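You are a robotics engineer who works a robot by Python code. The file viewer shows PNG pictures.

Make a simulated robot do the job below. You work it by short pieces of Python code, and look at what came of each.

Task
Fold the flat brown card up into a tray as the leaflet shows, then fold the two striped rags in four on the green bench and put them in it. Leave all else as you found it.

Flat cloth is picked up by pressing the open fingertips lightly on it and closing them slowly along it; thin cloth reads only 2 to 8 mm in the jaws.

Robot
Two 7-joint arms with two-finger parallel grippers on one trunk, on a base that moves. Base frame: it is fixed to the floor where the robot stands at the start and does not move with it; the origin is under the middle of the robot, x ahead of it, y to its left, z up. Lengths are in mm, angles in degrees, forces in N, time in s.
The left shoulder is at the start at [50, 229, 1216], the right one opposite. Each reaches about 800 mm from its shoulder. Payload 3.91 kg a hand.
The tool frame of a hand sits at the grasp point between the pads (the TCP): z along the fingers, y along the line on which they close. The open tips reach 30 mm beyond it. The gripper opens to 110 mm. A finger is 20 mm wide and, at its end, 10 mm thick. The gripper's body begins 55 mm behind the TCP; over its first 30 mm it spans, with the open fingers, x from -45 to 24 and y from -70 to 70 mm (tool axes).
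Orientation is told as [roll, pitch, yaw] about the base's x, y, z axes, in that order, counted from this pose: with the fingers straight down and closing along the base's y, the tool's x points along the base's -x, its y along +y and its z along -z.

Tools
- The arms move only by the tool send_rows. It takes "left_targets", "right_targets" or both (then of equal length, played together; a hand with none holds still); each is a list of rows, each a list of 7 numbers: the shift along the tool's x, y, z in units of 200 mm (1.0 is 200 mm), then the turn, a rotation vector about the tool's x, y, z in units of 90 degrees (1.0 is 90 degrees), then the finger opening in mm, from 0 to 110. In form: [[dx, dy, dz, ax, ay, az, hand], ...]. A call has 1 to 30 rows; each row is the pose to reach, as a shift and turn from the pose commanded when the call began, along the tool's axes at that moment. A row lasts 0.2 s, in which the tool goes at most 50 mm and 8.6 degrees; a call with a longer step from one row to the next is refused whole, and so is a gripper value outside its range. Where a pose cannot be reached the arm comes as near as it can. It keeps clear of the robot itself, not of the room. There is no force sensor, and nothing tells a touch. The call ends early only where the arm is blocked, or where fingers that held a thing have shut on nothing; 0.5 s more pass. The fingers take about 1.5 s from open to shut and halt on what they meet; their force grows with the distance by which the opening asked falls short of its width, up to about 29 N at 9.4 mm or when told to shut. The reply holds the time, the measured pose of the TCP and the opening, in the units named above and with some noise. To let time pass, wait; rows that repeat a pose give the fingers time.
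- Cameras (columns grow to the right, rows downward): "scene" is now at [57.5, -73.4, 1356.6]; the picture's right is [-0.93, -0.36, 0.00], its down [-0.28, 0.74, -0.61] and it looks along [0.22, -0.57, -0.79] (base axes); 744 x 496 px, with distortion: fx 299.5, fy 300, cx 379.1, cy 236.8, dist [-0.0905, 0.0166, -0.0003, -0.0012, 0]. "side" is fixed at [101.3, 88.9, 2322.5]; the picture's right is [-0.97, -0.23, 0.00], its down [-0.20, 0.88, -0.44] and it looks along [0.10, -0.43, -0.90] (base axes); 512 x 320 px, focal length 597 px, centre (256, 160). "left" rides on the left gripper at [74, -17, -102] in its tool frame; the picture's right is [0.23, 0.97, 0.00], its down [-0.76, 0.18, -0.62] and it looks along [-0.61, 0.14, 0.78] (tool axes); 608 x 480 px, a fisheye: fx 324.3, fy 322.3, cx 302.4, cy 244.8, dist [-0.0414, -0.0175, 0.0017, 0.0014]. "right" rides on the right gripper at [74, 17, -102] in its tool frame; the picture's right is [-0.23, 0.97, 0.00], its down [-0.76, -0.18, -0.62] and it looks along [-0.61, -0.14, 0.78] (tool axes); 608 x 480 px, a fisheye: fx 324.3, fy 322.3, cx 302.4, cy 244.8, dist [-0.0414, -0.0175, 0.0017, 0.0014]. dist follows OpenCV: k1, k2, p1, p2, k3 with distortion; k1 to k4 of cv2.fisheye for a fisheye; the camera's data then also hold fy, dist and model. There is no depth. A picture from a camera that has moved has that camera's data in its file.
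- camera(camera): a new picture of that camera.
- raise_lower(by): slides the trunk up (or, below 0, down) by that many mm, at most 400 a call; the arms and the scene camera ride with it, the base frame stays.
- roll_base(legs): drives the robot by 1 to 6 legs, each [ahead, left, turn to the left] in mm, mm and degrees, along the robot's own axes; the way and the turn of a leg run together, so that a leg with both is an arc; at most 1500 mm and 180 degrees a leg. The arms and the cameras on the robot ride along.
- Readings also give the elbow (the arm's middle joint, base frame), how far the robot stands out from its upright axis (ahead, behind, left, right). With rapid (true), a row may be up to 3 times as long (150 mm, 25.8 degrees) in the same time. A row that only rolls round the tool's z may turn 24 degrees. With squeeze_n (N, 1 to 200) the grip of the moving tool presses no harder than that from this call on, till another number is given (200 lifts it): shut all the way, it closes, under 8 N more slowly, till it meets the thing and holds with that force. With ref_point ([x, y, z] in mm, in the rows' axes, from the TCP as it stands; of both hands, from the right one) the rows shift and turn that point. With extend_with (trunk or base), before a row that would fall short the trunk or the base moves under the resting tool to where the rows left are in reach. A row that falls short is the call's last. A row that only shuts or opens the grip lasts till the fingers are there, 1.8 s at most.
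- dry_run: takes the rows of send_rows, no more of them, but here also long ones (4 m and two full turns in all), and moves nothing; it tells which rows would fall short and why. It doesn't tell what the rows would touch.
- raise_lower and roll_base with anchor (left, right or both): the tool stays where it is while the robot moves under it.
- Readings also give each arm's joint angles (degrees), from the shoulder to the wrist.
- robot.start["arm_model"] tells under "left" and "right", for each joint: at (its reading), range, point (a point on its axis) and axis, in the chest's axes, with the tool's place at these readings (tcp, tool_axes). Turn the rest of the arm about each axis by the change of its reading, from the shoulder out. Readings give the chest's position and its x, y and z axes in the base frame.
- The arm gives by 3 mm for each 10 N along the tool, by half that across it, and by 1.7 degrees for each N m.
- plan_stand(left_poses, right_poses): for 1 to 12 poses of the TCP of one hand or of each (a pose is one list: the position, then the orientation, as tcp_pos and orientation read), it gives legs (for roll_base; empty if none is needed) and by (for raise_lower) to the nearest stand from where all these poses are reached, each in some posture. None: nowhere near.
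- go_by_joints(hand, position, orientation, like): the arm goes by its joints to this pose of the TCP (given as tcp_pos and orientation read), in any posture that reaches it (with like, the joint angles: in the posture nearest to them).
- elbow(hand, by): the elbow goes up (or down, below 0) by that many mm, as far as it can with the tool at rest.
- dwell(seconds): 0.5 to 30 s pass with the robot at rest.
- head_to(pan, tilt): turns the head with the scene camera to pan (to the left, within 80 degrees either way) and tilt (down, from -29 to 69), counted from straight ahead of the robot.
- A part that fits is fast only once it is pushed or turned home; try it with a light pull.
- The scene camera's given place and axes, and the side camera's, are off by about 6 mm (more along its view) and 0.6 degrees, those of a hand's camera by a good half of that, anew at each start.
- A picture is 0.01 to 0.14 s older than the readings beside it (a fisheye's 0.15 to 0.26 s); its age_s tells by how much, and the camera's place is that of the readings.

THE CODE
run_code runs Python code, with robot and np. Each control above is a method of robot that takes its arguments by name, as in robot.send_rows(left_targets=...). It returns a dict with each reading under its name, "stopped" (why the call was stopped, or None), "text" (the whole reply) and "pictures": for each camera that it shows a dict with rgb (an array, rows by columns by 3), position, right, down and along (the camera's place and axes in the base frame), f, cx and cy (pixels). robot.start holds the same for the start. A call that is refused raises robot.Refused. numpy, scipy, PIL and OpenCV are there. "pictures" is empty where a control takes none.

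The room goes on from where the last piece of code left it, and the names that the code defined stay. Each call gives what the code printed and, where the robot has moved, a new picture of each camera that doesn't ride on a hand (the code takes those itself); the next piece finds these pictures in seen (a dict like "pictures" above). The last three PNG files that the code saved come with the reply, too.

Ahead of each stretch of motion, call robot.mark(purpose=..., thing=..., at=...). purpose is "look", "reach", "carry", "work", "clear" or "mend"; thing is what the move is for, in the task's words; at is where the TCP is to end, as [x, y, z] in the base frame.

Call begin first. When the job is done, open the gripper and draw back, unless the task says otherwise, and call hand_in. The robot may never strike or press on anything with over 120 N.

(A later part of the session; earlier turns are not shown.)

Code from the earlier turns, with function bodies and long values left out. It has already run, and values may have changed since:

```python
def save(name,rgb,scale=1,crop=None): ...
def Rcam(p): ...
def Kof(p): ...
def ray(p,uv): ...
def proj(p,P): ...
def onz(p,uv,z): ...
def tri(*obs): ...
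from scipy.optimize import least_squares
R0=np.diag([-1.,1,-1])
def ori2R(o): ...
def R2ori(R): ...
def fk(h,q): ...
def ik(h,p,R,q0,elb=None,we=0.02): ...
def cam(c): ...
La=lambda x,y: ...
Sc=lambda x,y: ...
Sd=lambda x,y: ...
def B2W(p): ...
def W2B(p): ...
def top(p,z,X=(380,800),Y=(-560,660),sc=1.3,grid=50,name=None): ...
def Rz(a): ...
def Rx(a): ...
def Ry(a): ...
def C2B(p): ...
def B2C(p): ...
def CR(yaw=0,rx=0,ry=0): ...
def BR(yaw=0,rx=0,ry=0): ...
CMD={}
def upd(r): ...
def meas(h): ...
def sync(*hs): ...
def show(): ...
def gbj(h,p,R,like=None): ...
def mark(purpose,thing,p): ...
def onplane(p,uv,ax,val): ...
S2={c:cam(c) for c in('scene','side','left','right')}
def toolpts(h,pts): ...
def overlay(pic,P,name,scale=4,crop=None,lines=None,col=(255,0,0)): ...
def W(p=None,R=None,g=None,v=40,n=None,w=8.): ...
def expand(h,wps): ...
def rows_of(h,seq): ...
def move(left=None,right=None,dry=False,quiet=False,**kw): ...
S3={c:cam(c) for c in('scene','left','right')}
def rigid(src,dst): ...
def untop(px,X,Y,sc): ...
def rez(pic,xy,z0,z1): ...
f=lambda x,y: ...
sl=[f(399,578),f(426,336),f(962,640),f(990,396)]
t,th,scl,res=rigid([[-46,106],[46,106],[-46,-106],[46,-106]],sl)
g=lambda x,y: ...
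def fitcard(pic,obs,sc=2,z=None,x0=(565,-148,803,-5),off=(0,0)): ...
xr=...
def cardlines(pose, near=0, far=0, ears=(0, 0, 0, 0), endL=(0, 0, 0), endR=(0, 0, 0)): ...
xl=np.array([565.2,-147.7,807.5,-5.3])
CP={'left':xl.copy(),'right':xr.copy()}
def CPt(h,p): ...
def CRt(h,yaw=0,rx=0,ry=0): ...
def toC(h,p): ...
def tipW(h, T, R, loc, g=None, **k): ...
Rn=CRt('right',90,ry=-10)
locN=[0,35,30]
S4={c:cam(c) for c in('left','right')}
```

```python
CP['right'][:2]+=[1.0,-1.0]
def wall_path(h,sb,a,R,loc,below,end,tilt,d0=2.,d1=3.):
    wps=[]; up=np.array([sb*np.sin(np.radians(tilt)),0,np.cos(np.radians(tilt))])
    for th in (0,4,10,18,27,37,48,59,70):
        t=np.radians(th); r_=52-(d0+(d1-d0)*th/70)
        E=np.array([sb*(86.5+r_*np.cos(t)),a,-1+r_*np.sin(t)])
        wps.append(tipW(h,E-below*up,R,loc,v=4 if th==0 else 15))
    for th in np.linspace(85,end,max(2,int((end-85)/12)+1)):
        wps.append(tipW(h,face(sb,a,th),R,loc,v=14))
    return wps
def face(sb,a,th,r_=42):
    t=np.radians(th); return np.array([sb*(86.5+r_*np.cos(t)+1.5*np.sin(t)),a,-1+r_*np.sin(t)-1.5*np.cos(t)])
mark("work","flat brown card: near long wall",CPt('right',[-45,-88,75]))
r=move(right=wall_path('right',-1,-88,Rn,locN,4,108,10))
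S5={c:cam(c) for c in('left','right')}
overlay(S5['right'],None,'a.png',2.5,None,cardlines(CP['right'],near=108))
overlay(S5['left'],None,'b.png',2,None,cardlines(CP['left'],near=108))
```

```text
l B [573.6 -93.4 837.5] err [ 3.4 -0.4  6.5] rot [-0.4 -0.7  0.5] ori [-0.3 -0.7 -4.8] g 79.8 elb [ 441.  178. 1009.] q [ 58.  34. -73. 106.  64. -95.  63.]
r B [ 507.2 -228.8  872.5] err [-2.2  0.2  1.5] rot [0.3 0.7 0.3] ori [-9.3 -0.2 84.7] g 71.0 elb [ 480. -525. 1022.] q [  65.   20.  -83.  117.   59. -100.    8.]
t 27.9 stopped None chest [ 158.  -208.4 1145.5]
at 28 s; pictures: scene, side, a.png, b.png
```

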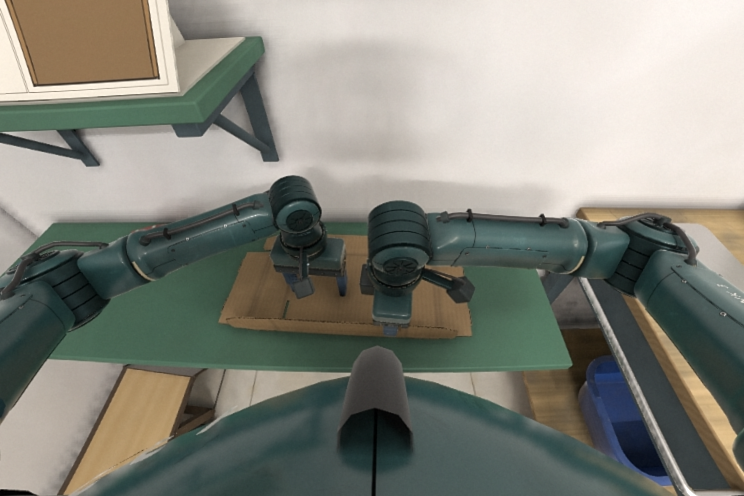

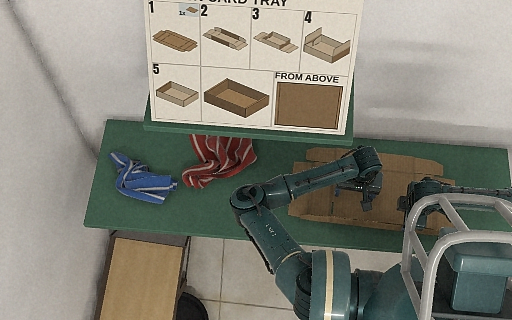

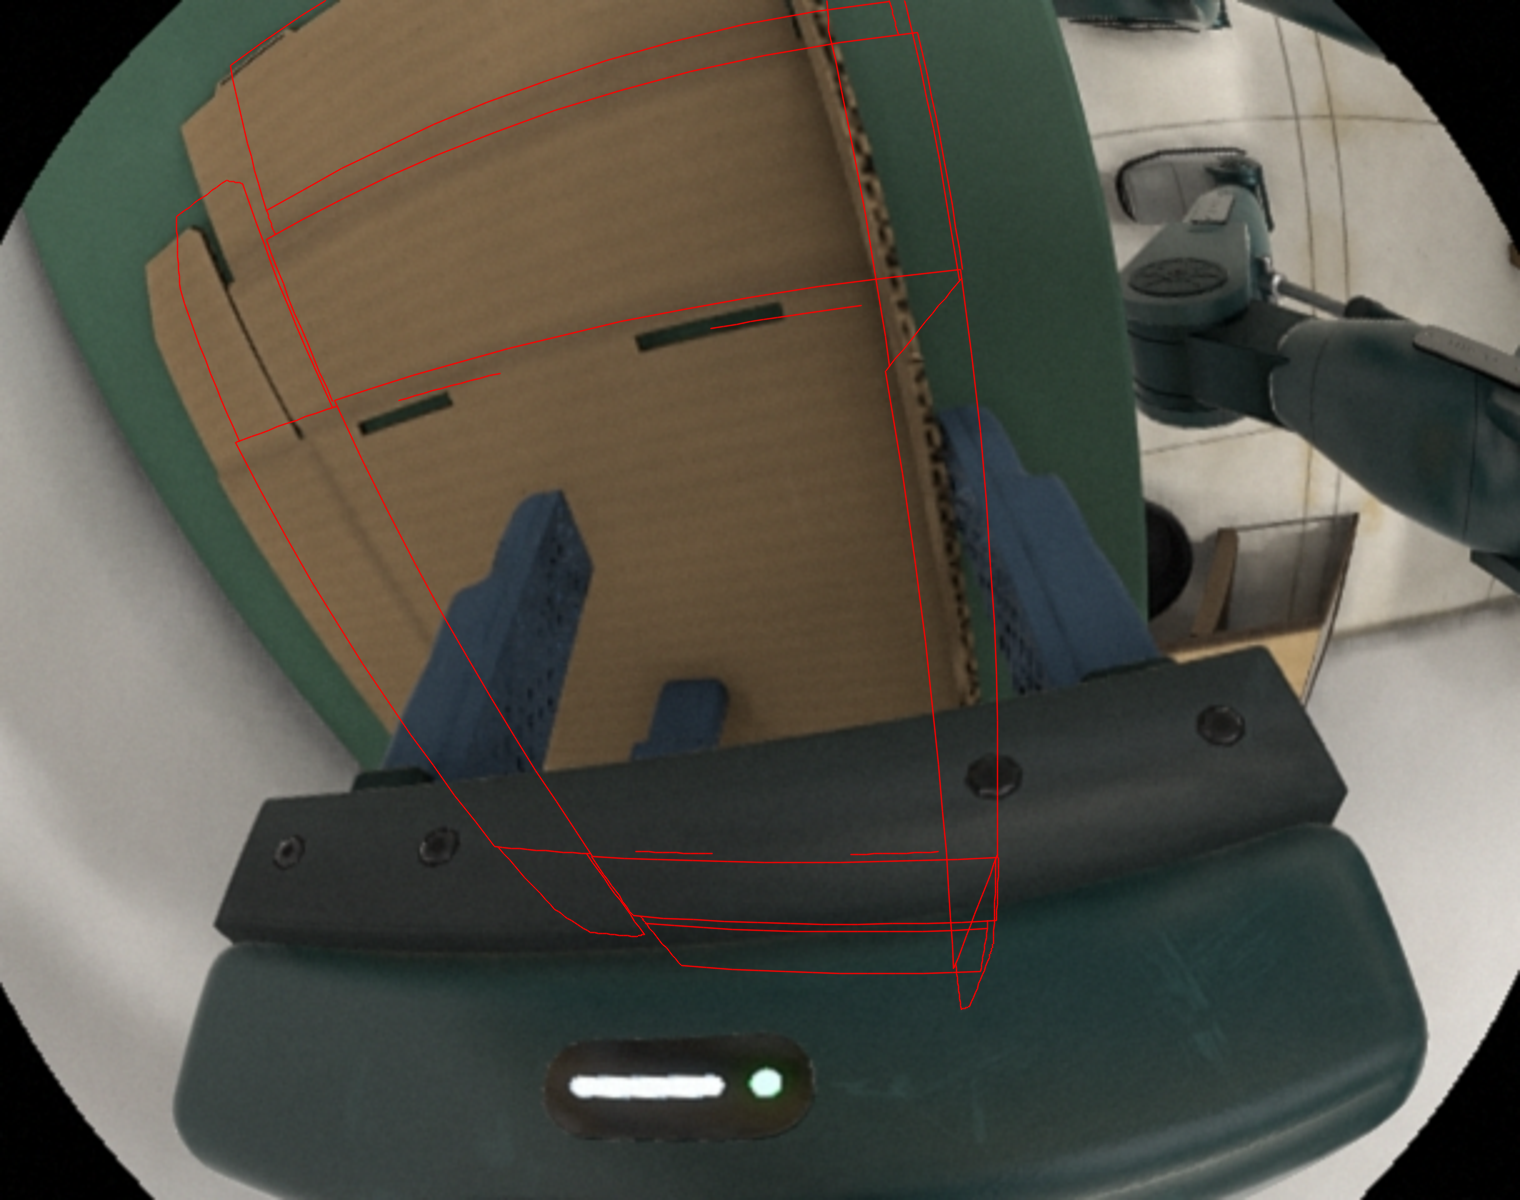

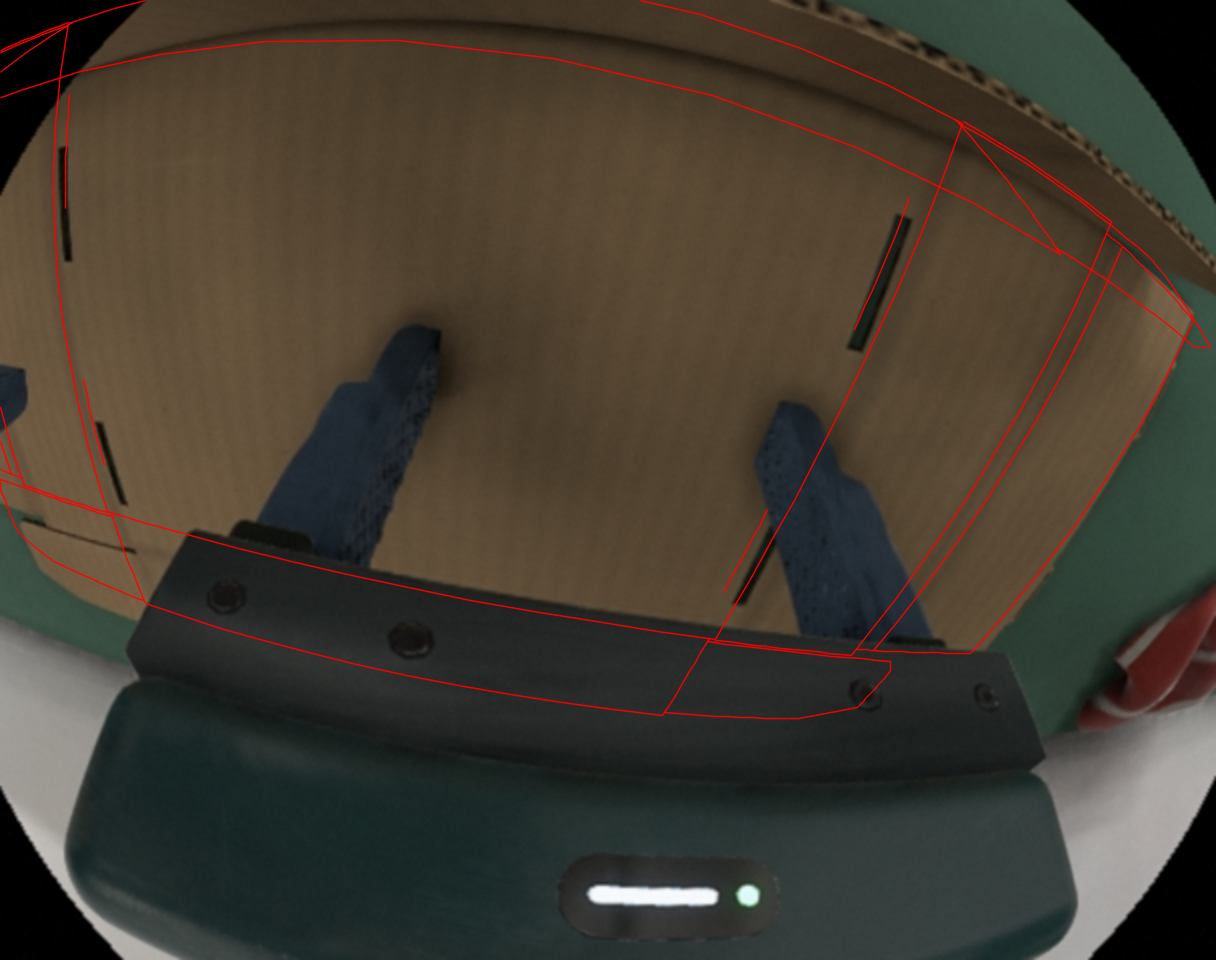

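```python
xr=fitcard(S5['right'],[((-63.5,-106),(782,311)),((-28.5,-106),(637,344)),((28.5,-106),(451,398)),((63.5,-106),(360,430)),((88,-110),(302,438)),((121.5,-191),(146,266)),((80,-224.5),(181,127))],2.5)
xl=fitcard(S5['left'],[((-63.5,106),(904,217)),((-28.5,106),(855,349)),((63.5,106),(739,603)),((-63.5,-106),(62,148)),((-28.5,-106),(68,261)),((28.5,-106),(99,423)),((63.5,-106),(123,504)),((88,-110),(135,551))],2)
def wall_angle(pic,pose,uv,sb,sc=2,r_=52):
    o=(W2B(pic['position'])-pose[:3])@Rz(pose[3]); d=W2B(ray(pic,np.array(uv)/sc-.5+.5/sc))@Rz(pose[3])
    o2=np.array([sb*o[0]-86.5,o[2]+1]); d2=np.array([sb*d[0],d[2]]); A_=d2@d2;B_=o2@d2;D=B_*B_-A_*(o2@o2-r_*r_)
    t=(-B_-np.sqrt(max(D,0)))/A_; q=o2+t*d2; return round(float(np.degrees(np.arctan2(q[1],q[0]))),1),round(float((o+t*d)[1]))
print(wall_angle(S5['right'],xr,(935,440),-1,2.5),wall_angle(S5['right'],xr,(968,680),-1,2.5),wall_angle(S5['left'],xl,(900,45),-1,2))
p_,R_=meas('right'); T=p_+R_@np.array(locN); print('tip in card',(T-xr[:3])@Rz(xr[3]))
save('a.png',S5['right']['rgb'],6,(280,60,460,300))
save('b.png',seen['scene']['rgb'],5,(200,220,500,380))
```

```text
fit [ 574.8 -145.3  796.9   -2.2] res [[-0.6, -0.5], [0.4, -0.2], [-0.8, 0.6], [-0.0, 0.4], [0.2, 0.9], [0.5, 0.5], [0.6, -1.5]]
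fit [ 575.3 -145.4  808.8   -2.2] res [[-0.1, -0.8], [-0.3, -0.3], [-0.7, 1.6], [0.3, -0.8], [0.1, -0.7], [0.2, 0.1], [0.8, 0.7], [0.2, 0.7]]
(81.6, -93) (83.3, -36) (82.7, 72)
tip in card [-94.1 -84.3  40.3]
at 28 s; pictures: a.png, b.png
```

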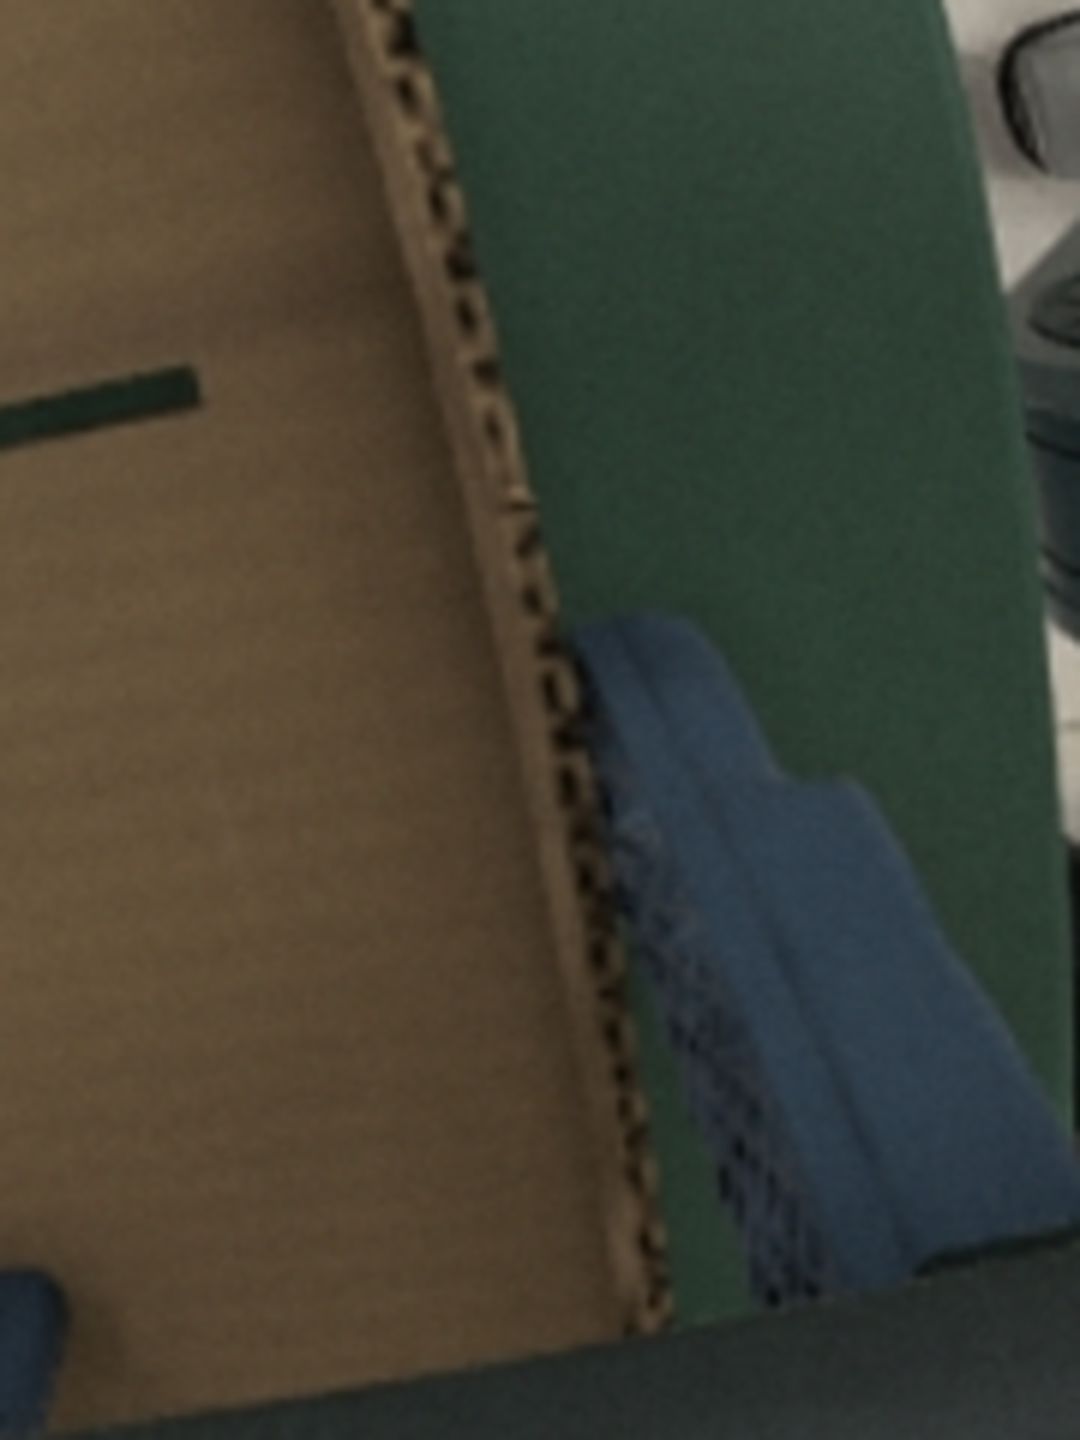

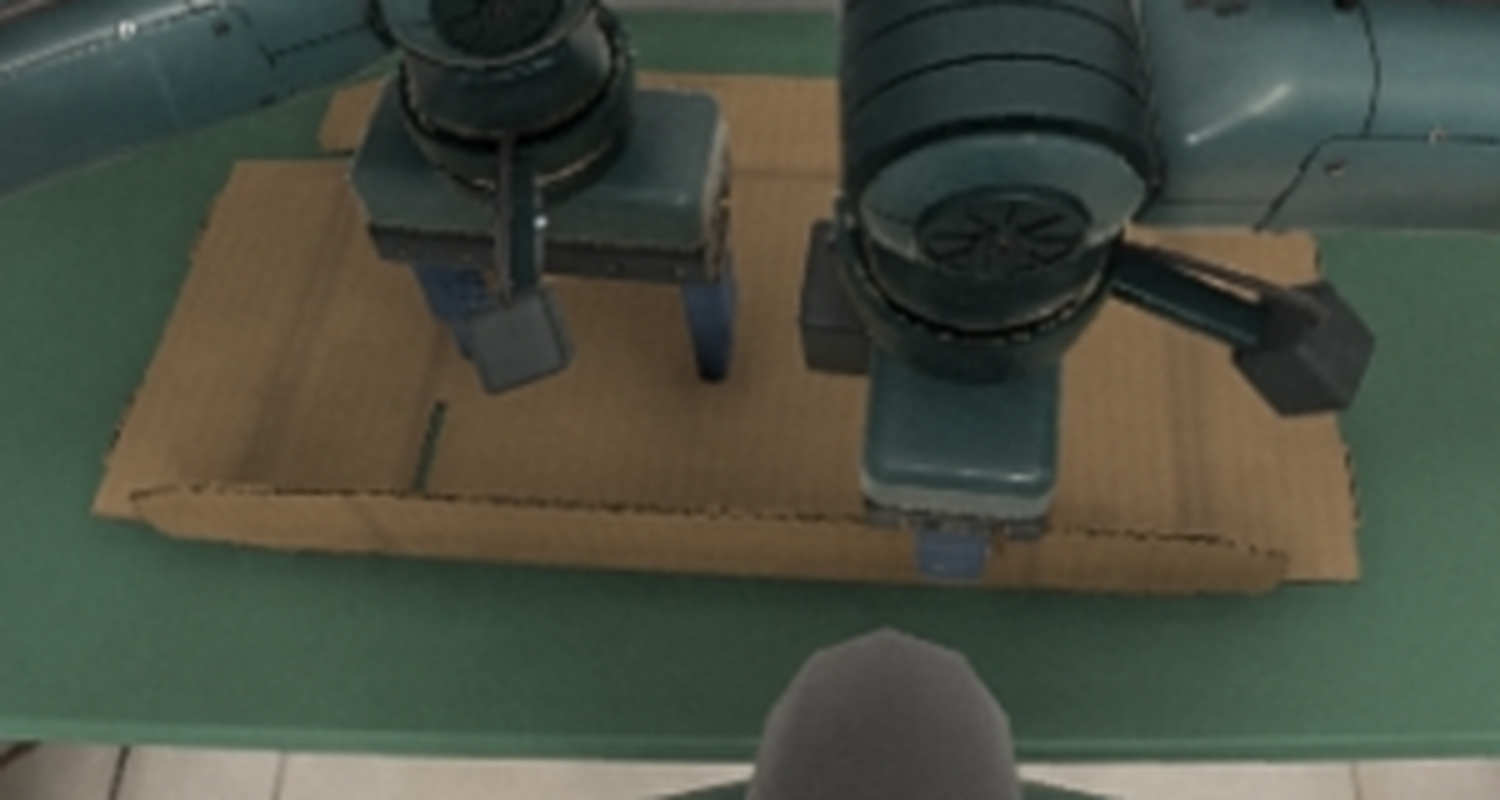

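```python
CP['right']=xr.copy(); CP['left']=xl.copy(); CP['left'][2]=807.5; CP['right'][2]=796.5
pl=CMD['left'][0]+[1.5,0,-6.5]
Rn=CRt('right',90,ry=-8)
r=move(left=[W(pl,n=2)],right=[W(n=2)]+[tipW('right',face(-1,-84,th,44),Rn,locN,v=6) for th in(95,105,115)])
S6={c:cam(c) for c in('left','right')}
overlay(S6['right'],None,'a.png',2.5,None,cardlines(CP['right'],near=112))
overlay(S6['left'],None,'b.png',2,None,cardlines(CP['left'],near=112))
```

```text
l B [574.  -93.6 837.4] err [ 2.2 -0.7 12.9] rot [-0.5 -0.6  0.7] ori [-0.4 -0.6 -4.6] g 79.8 elb [ 441.  177. 1008.] q [ 58.  34. -73. 106.  64. -95.  62.]
r B [ 530.1 -228.2  870.5] err [-2.8 -0.5 -0.1] rot [0.  0.6 0.3] ori [-7.4  0.  88.1] g 71.0 elb [ 482. -525. 1027.] q [ 66.  20. -82. 112.  61. -97.  -0.]
t 29.8 stopped None chest [ 157.1 -208.3 1145.5]
at 30 s; pictures: scene, side, a.png, b.png
```

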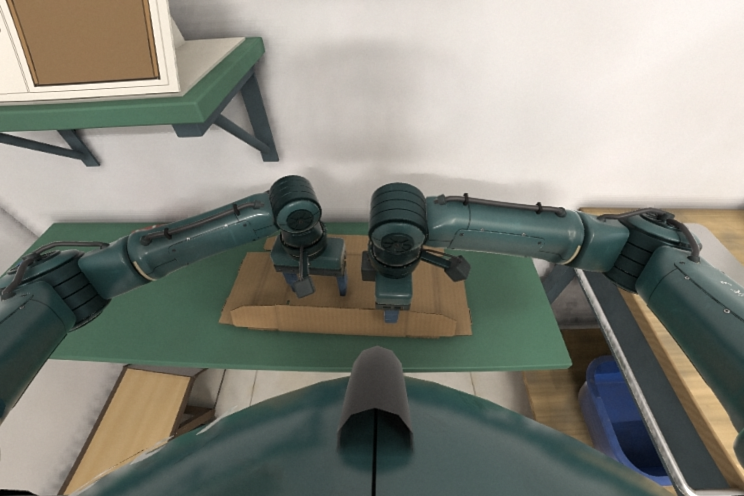

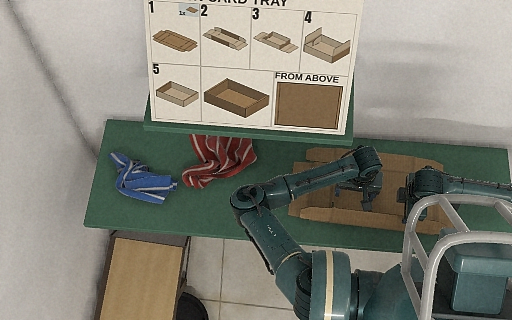

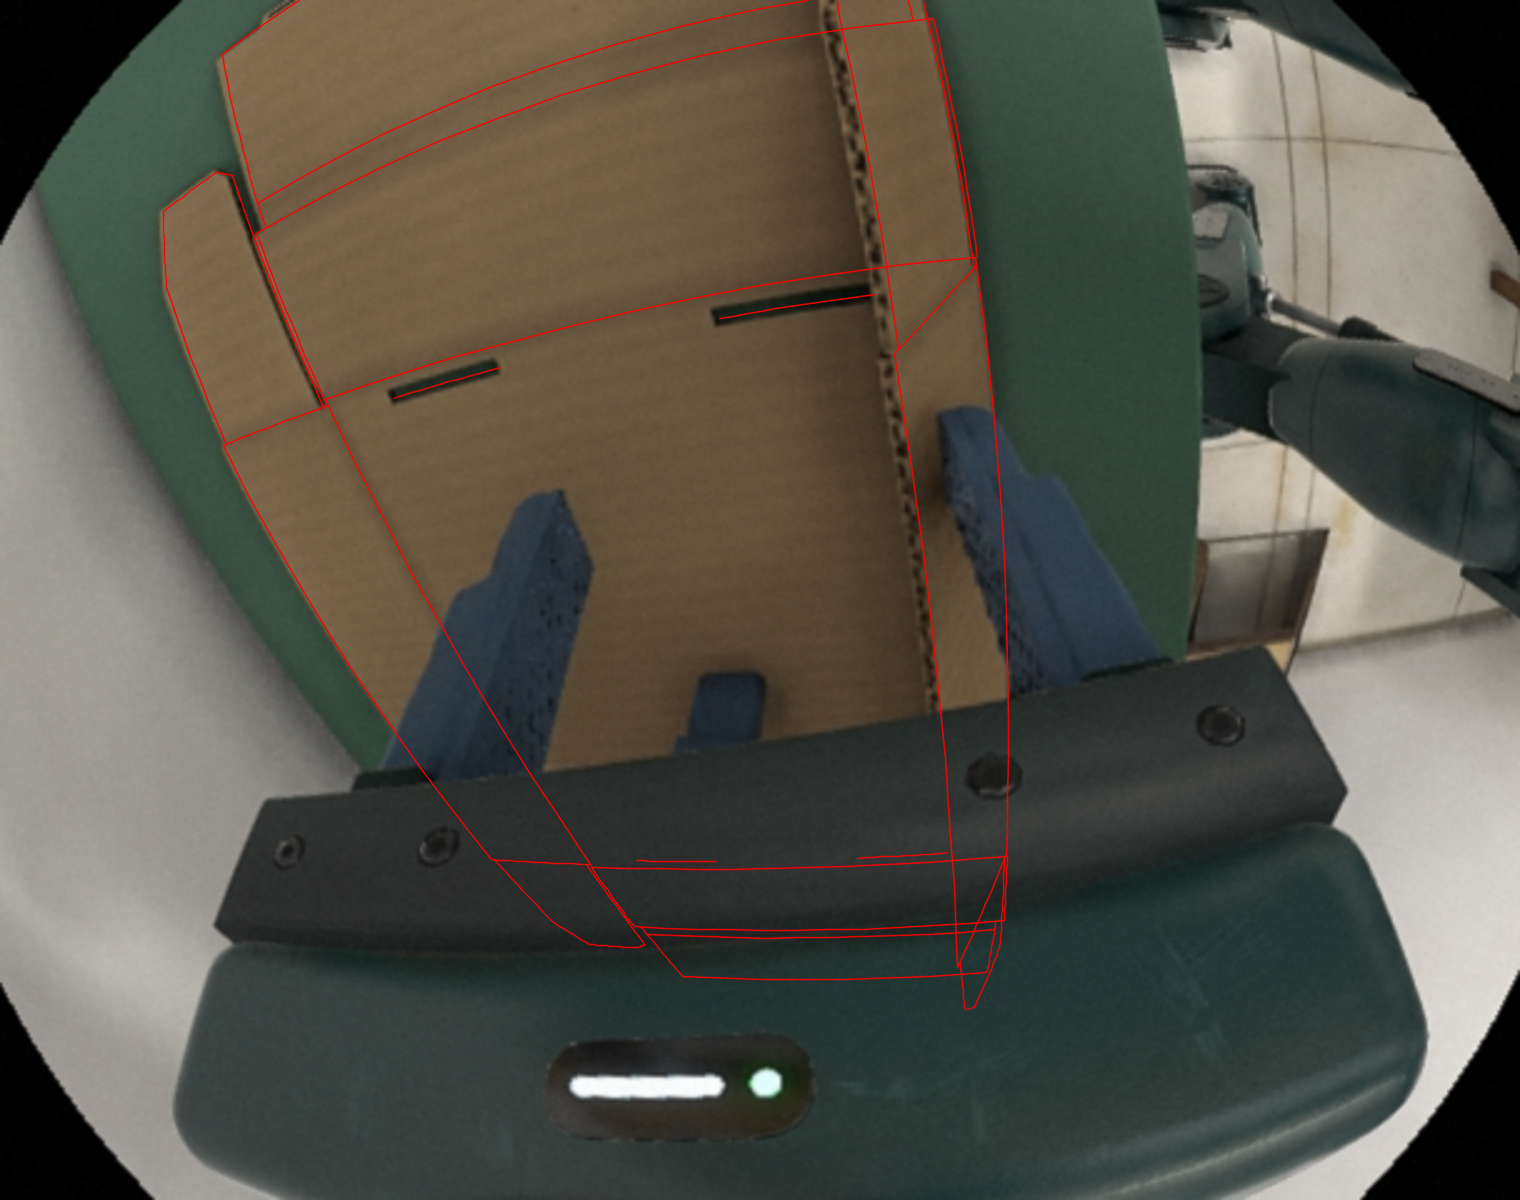

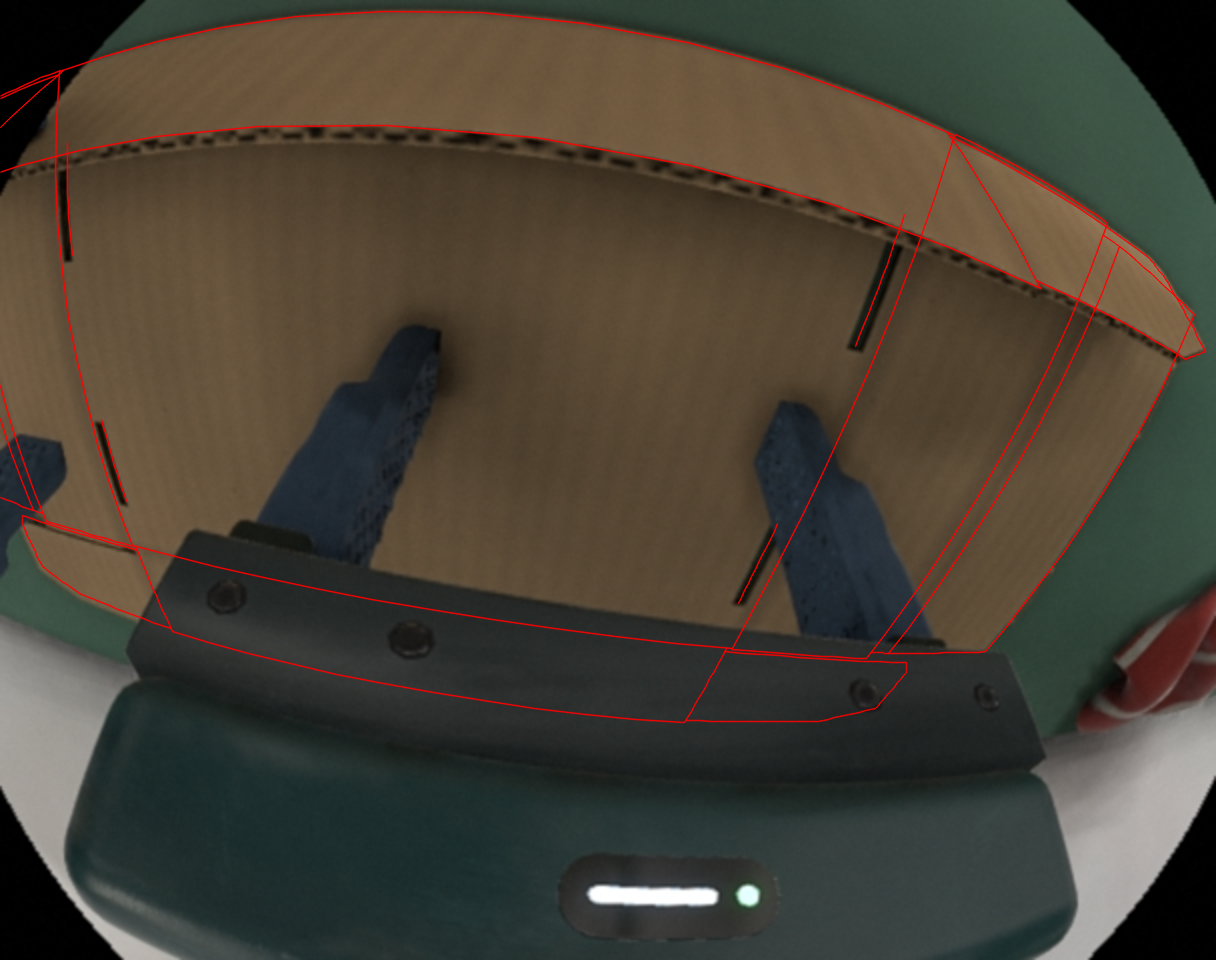

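```python
r=move(right=[tipW('right',face(-1,-84,th,44),Rn,locN,v=12) for th in(95,72)])
S7={c:cam(c) for c in('left','right')}
overlay(S7['right'],None,'a.png',2,None,cardlines(CP['right'],near=90))
overlay(S7['left'],None,'b.png',2,None,cardlines(CP['left'],near=90))
```

```text
l B [574.  -93.6 837.4] err [ 2.2 -0.7 12.9] rot [-0.5 -0.6  0.7] ori [-0.4 -0.6 -4.6] g 79.8 elb [ 441.  177. 1008.] q [ 58.  34. -73. 106.  64. -95.  62.]
r B [ 500.8 -226.5  871.6] err [ 0.2 -0.   0.1] rot [-0.   0.   0.2] ori [-8.  0. 88.] g 70.2 elb [ 479. -524. 1021.] q [  65.   20.  -83.  117.   60. -100.    5.]
t 31.7 stopped None chest [ 157.3 -208.4 1145.5]
at 32 s; pictures: scene, side, a.png, b.png
```

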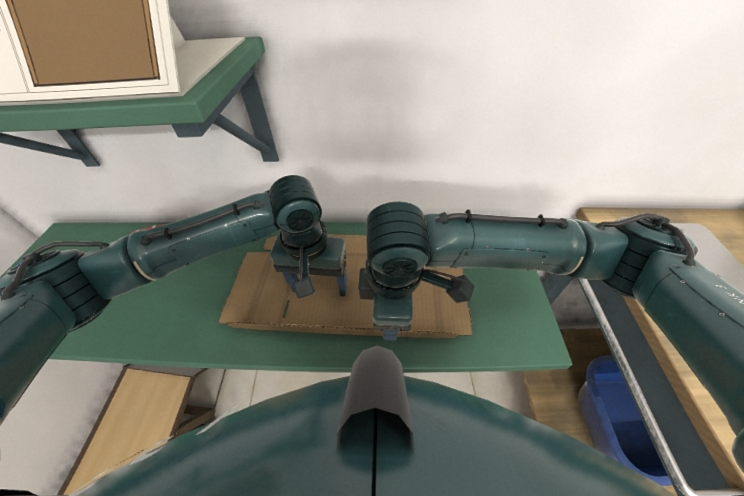

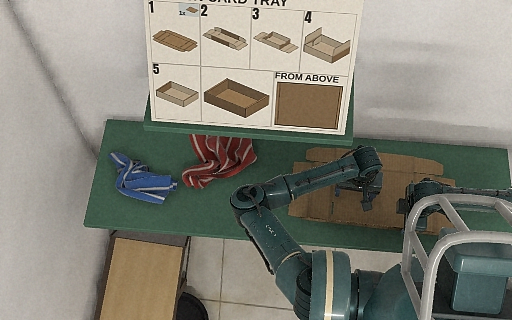

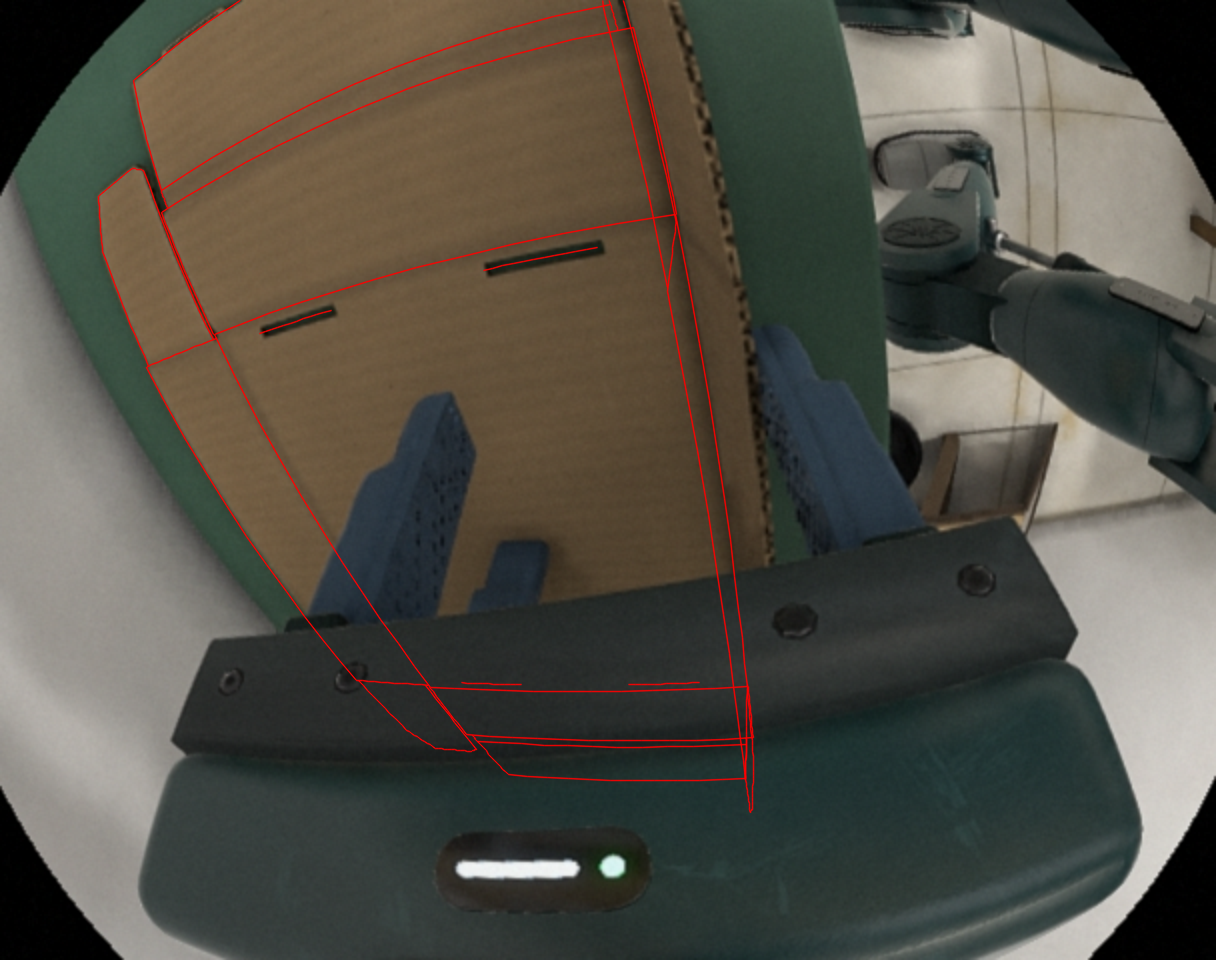

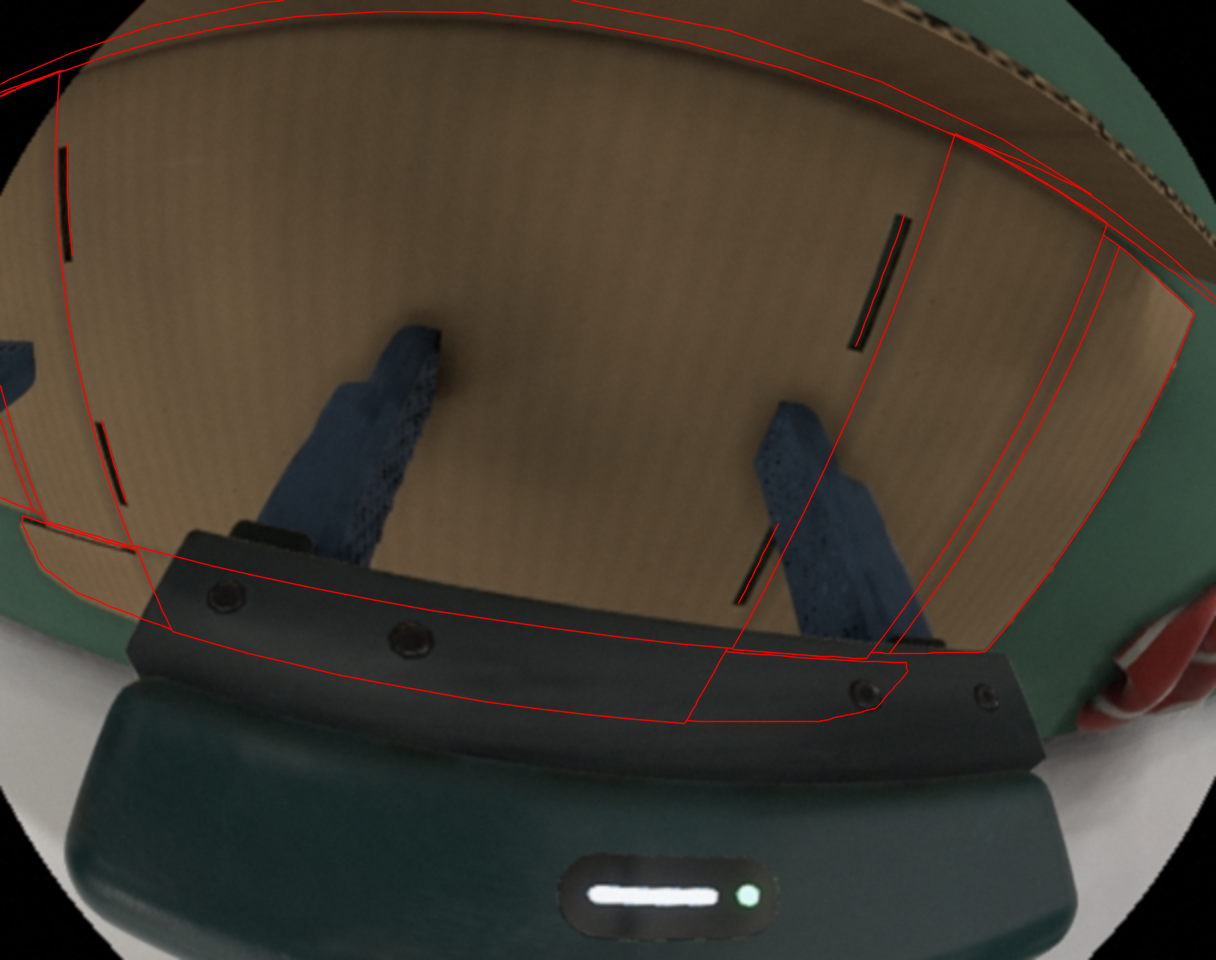

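```python
print(wall_angle(S7['right'],CP['right'],(749,350),-1,2),wall_angle(S7['left'],CP['left'],(970,42),-1,2))
r=move(right=[tipW('right',face(-1,-84,th,44),Rn,locN,v=14) for th in(90,106,120,130,136)]+[W(n=1)])
S8=cam('right')
r=move(right=[tipW('right',face(-1,-84,th,44),Rn,locN,v=16) for th in(118,98,78)])
S9={c:cam(c) for c in('left','right')}
overlay(S8,None,'a.png',2,None,cardlines(CP['right'],near=134))
overlay(S9['right'],None,'b.png',2,None,cardlines(CP['right'],near=90))
overlay(S9['left'],None,'c.png',2,None,cardlines(CP['left'],near=90))
```

```text
(73.7, -93) (76.2, 83)
l B [574.  -93.6 837.4] err [ 2.2 -0.7 12.9] rot [-0.5 -0.7  0.7] ori [-0.4 -0.7 -4.6] g 79.8 elb [ 441.  177. 1008.] q [ 58.  34. -73. 106.  64. -94.  62.]
r B [ 542.5 -227.4  863.6] err [-3.7  0.9  1.9] rot [0.1 0.8 0.4] ori [-7.2 -0.1 88.2] g 71.2 elb [ 481. -524. 1025.] q [ 66.  20. -82. 109.  61. -96.  -3.]
t 33.0 stopped None chest [ 156.7 -208.3 1145.6]
l B [574.  -93.7 837.4] err [ 2.2 -0.8 12.9] rot [-0.5 -0.6  0.7] ori [-0.4 -0.6 -4.6] g 79.8 elb [ 441.  177. 1008.] q [ 58.  34. -73. 106.  64. -95.  62.]
r B [ 505.6 -226.8  872.7] err [ 0.6 -0.2 -0.1] rot [ 0.1 -0.   0.1] ori [-8.  -0.1 87.9] g 70.2 elb [ 479. -524. 1021.] q [  65.   20.  -83.  116.   60. -100.    4.]
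t 34.1 stopped None chest [ 157.4 -208.4 1145.5]
at 34 s; pictures: scene, side, a.png, b.png, c.png
```

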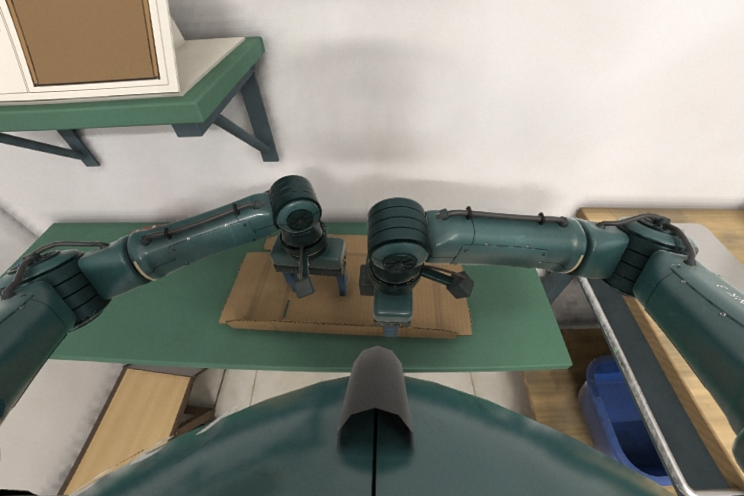

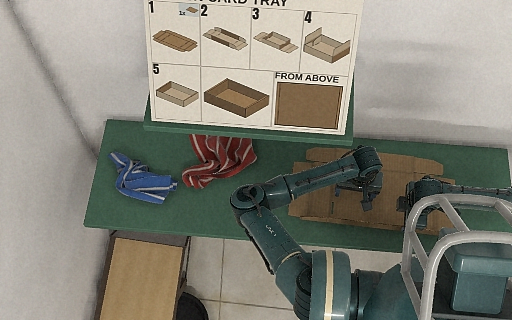

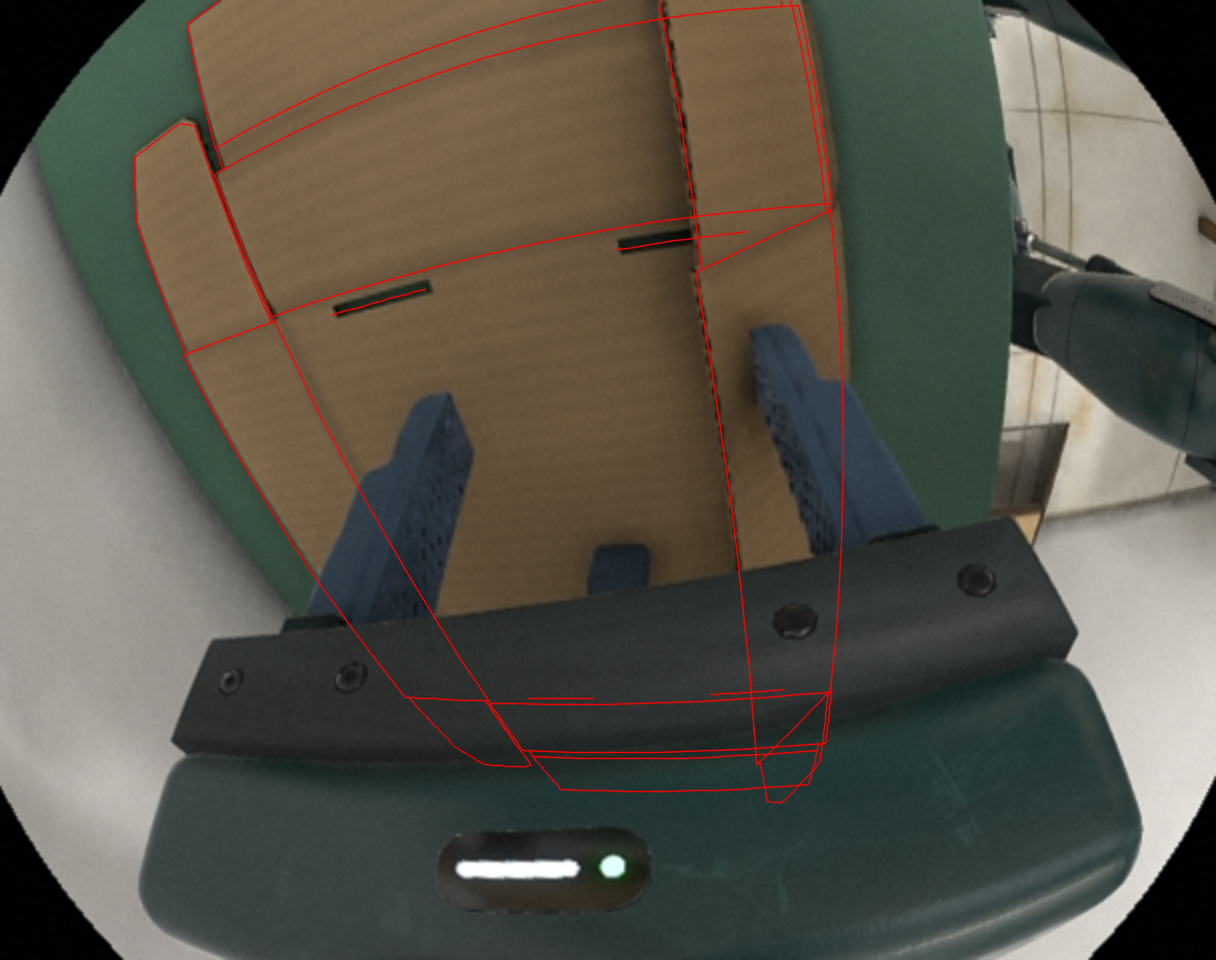

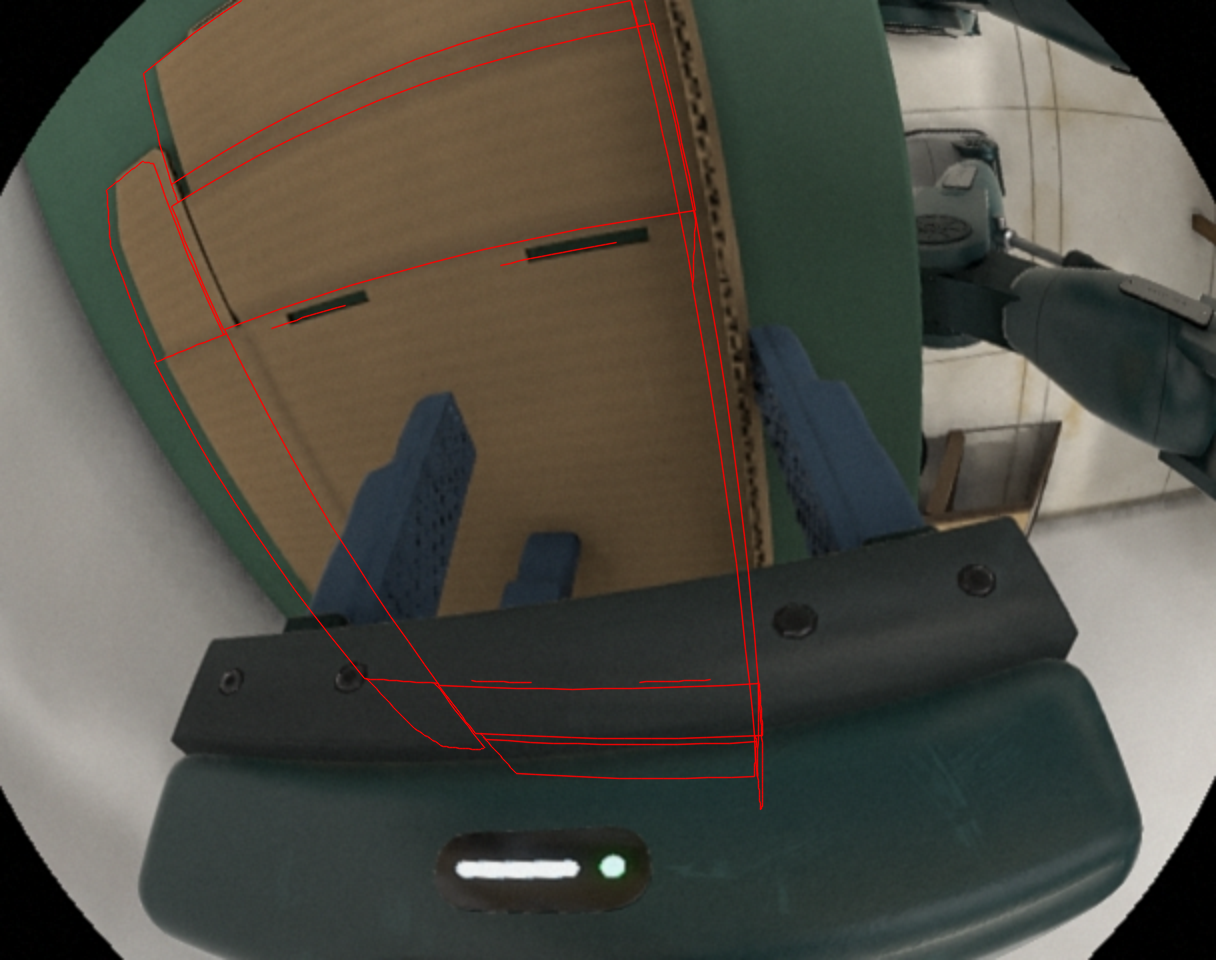

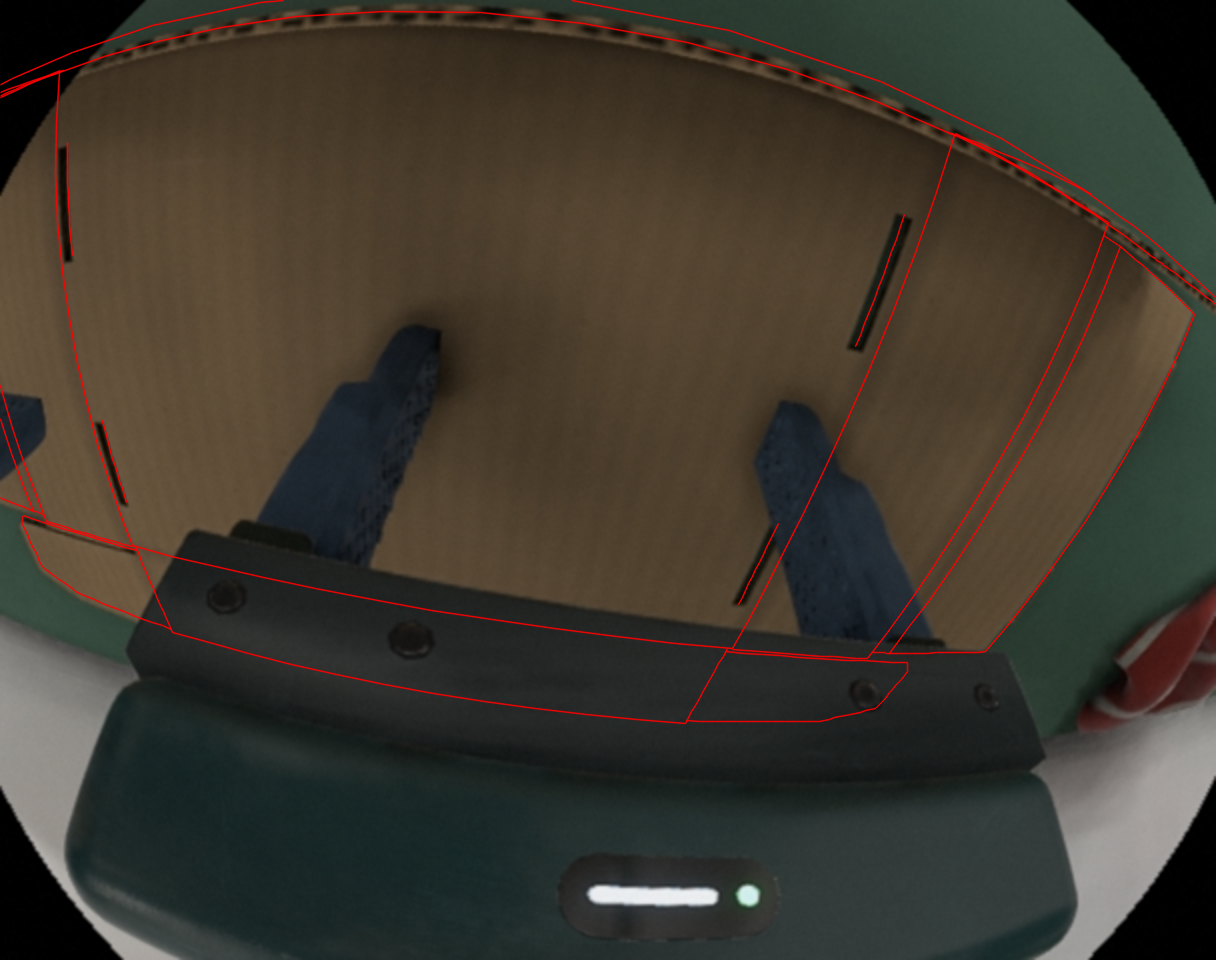

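```python
import time
def snap(*cs):
    time.sleep(0.45); o={}
    for c in cs or('left','right'):
        r=upd(robot.camera(camera=c)); o[c]=r['pictures'][c]
    return o
S9=snap()
overlay(S9['right'],None,'b.png',2,None,cardlines(CP['right'],near=90))
overlay(S9['left'],None,'c.png',2,None,cardlines(CP['left'],near=90)); show()
```

```text
l B [574.  -93.7 837.4] err [ 2.2 -0.8 12.9] rot [-0.5 -0.6  0.7] ori [-0.4 -0.6 -4.6] g 79.8 elb [ 441.  177. 1008.] q [ 58.  34. -73. 106.  64. -95.  62.]
r B [ 505.6 -226.8  872.7] err [ 0.6 -0.2 -0.1] rot [ 0.1 -0.   0.1] ori [-8.  -0.1 87.9] g 70.2 elb [ 479. -524. 1021.] q [  65.   20.  -83.  116.   60. -100.    4.]
t 34.1 stopped None chest [ 157.4 -208.4 1145.5]
at 34 s; pictures: b.png, c.png
```

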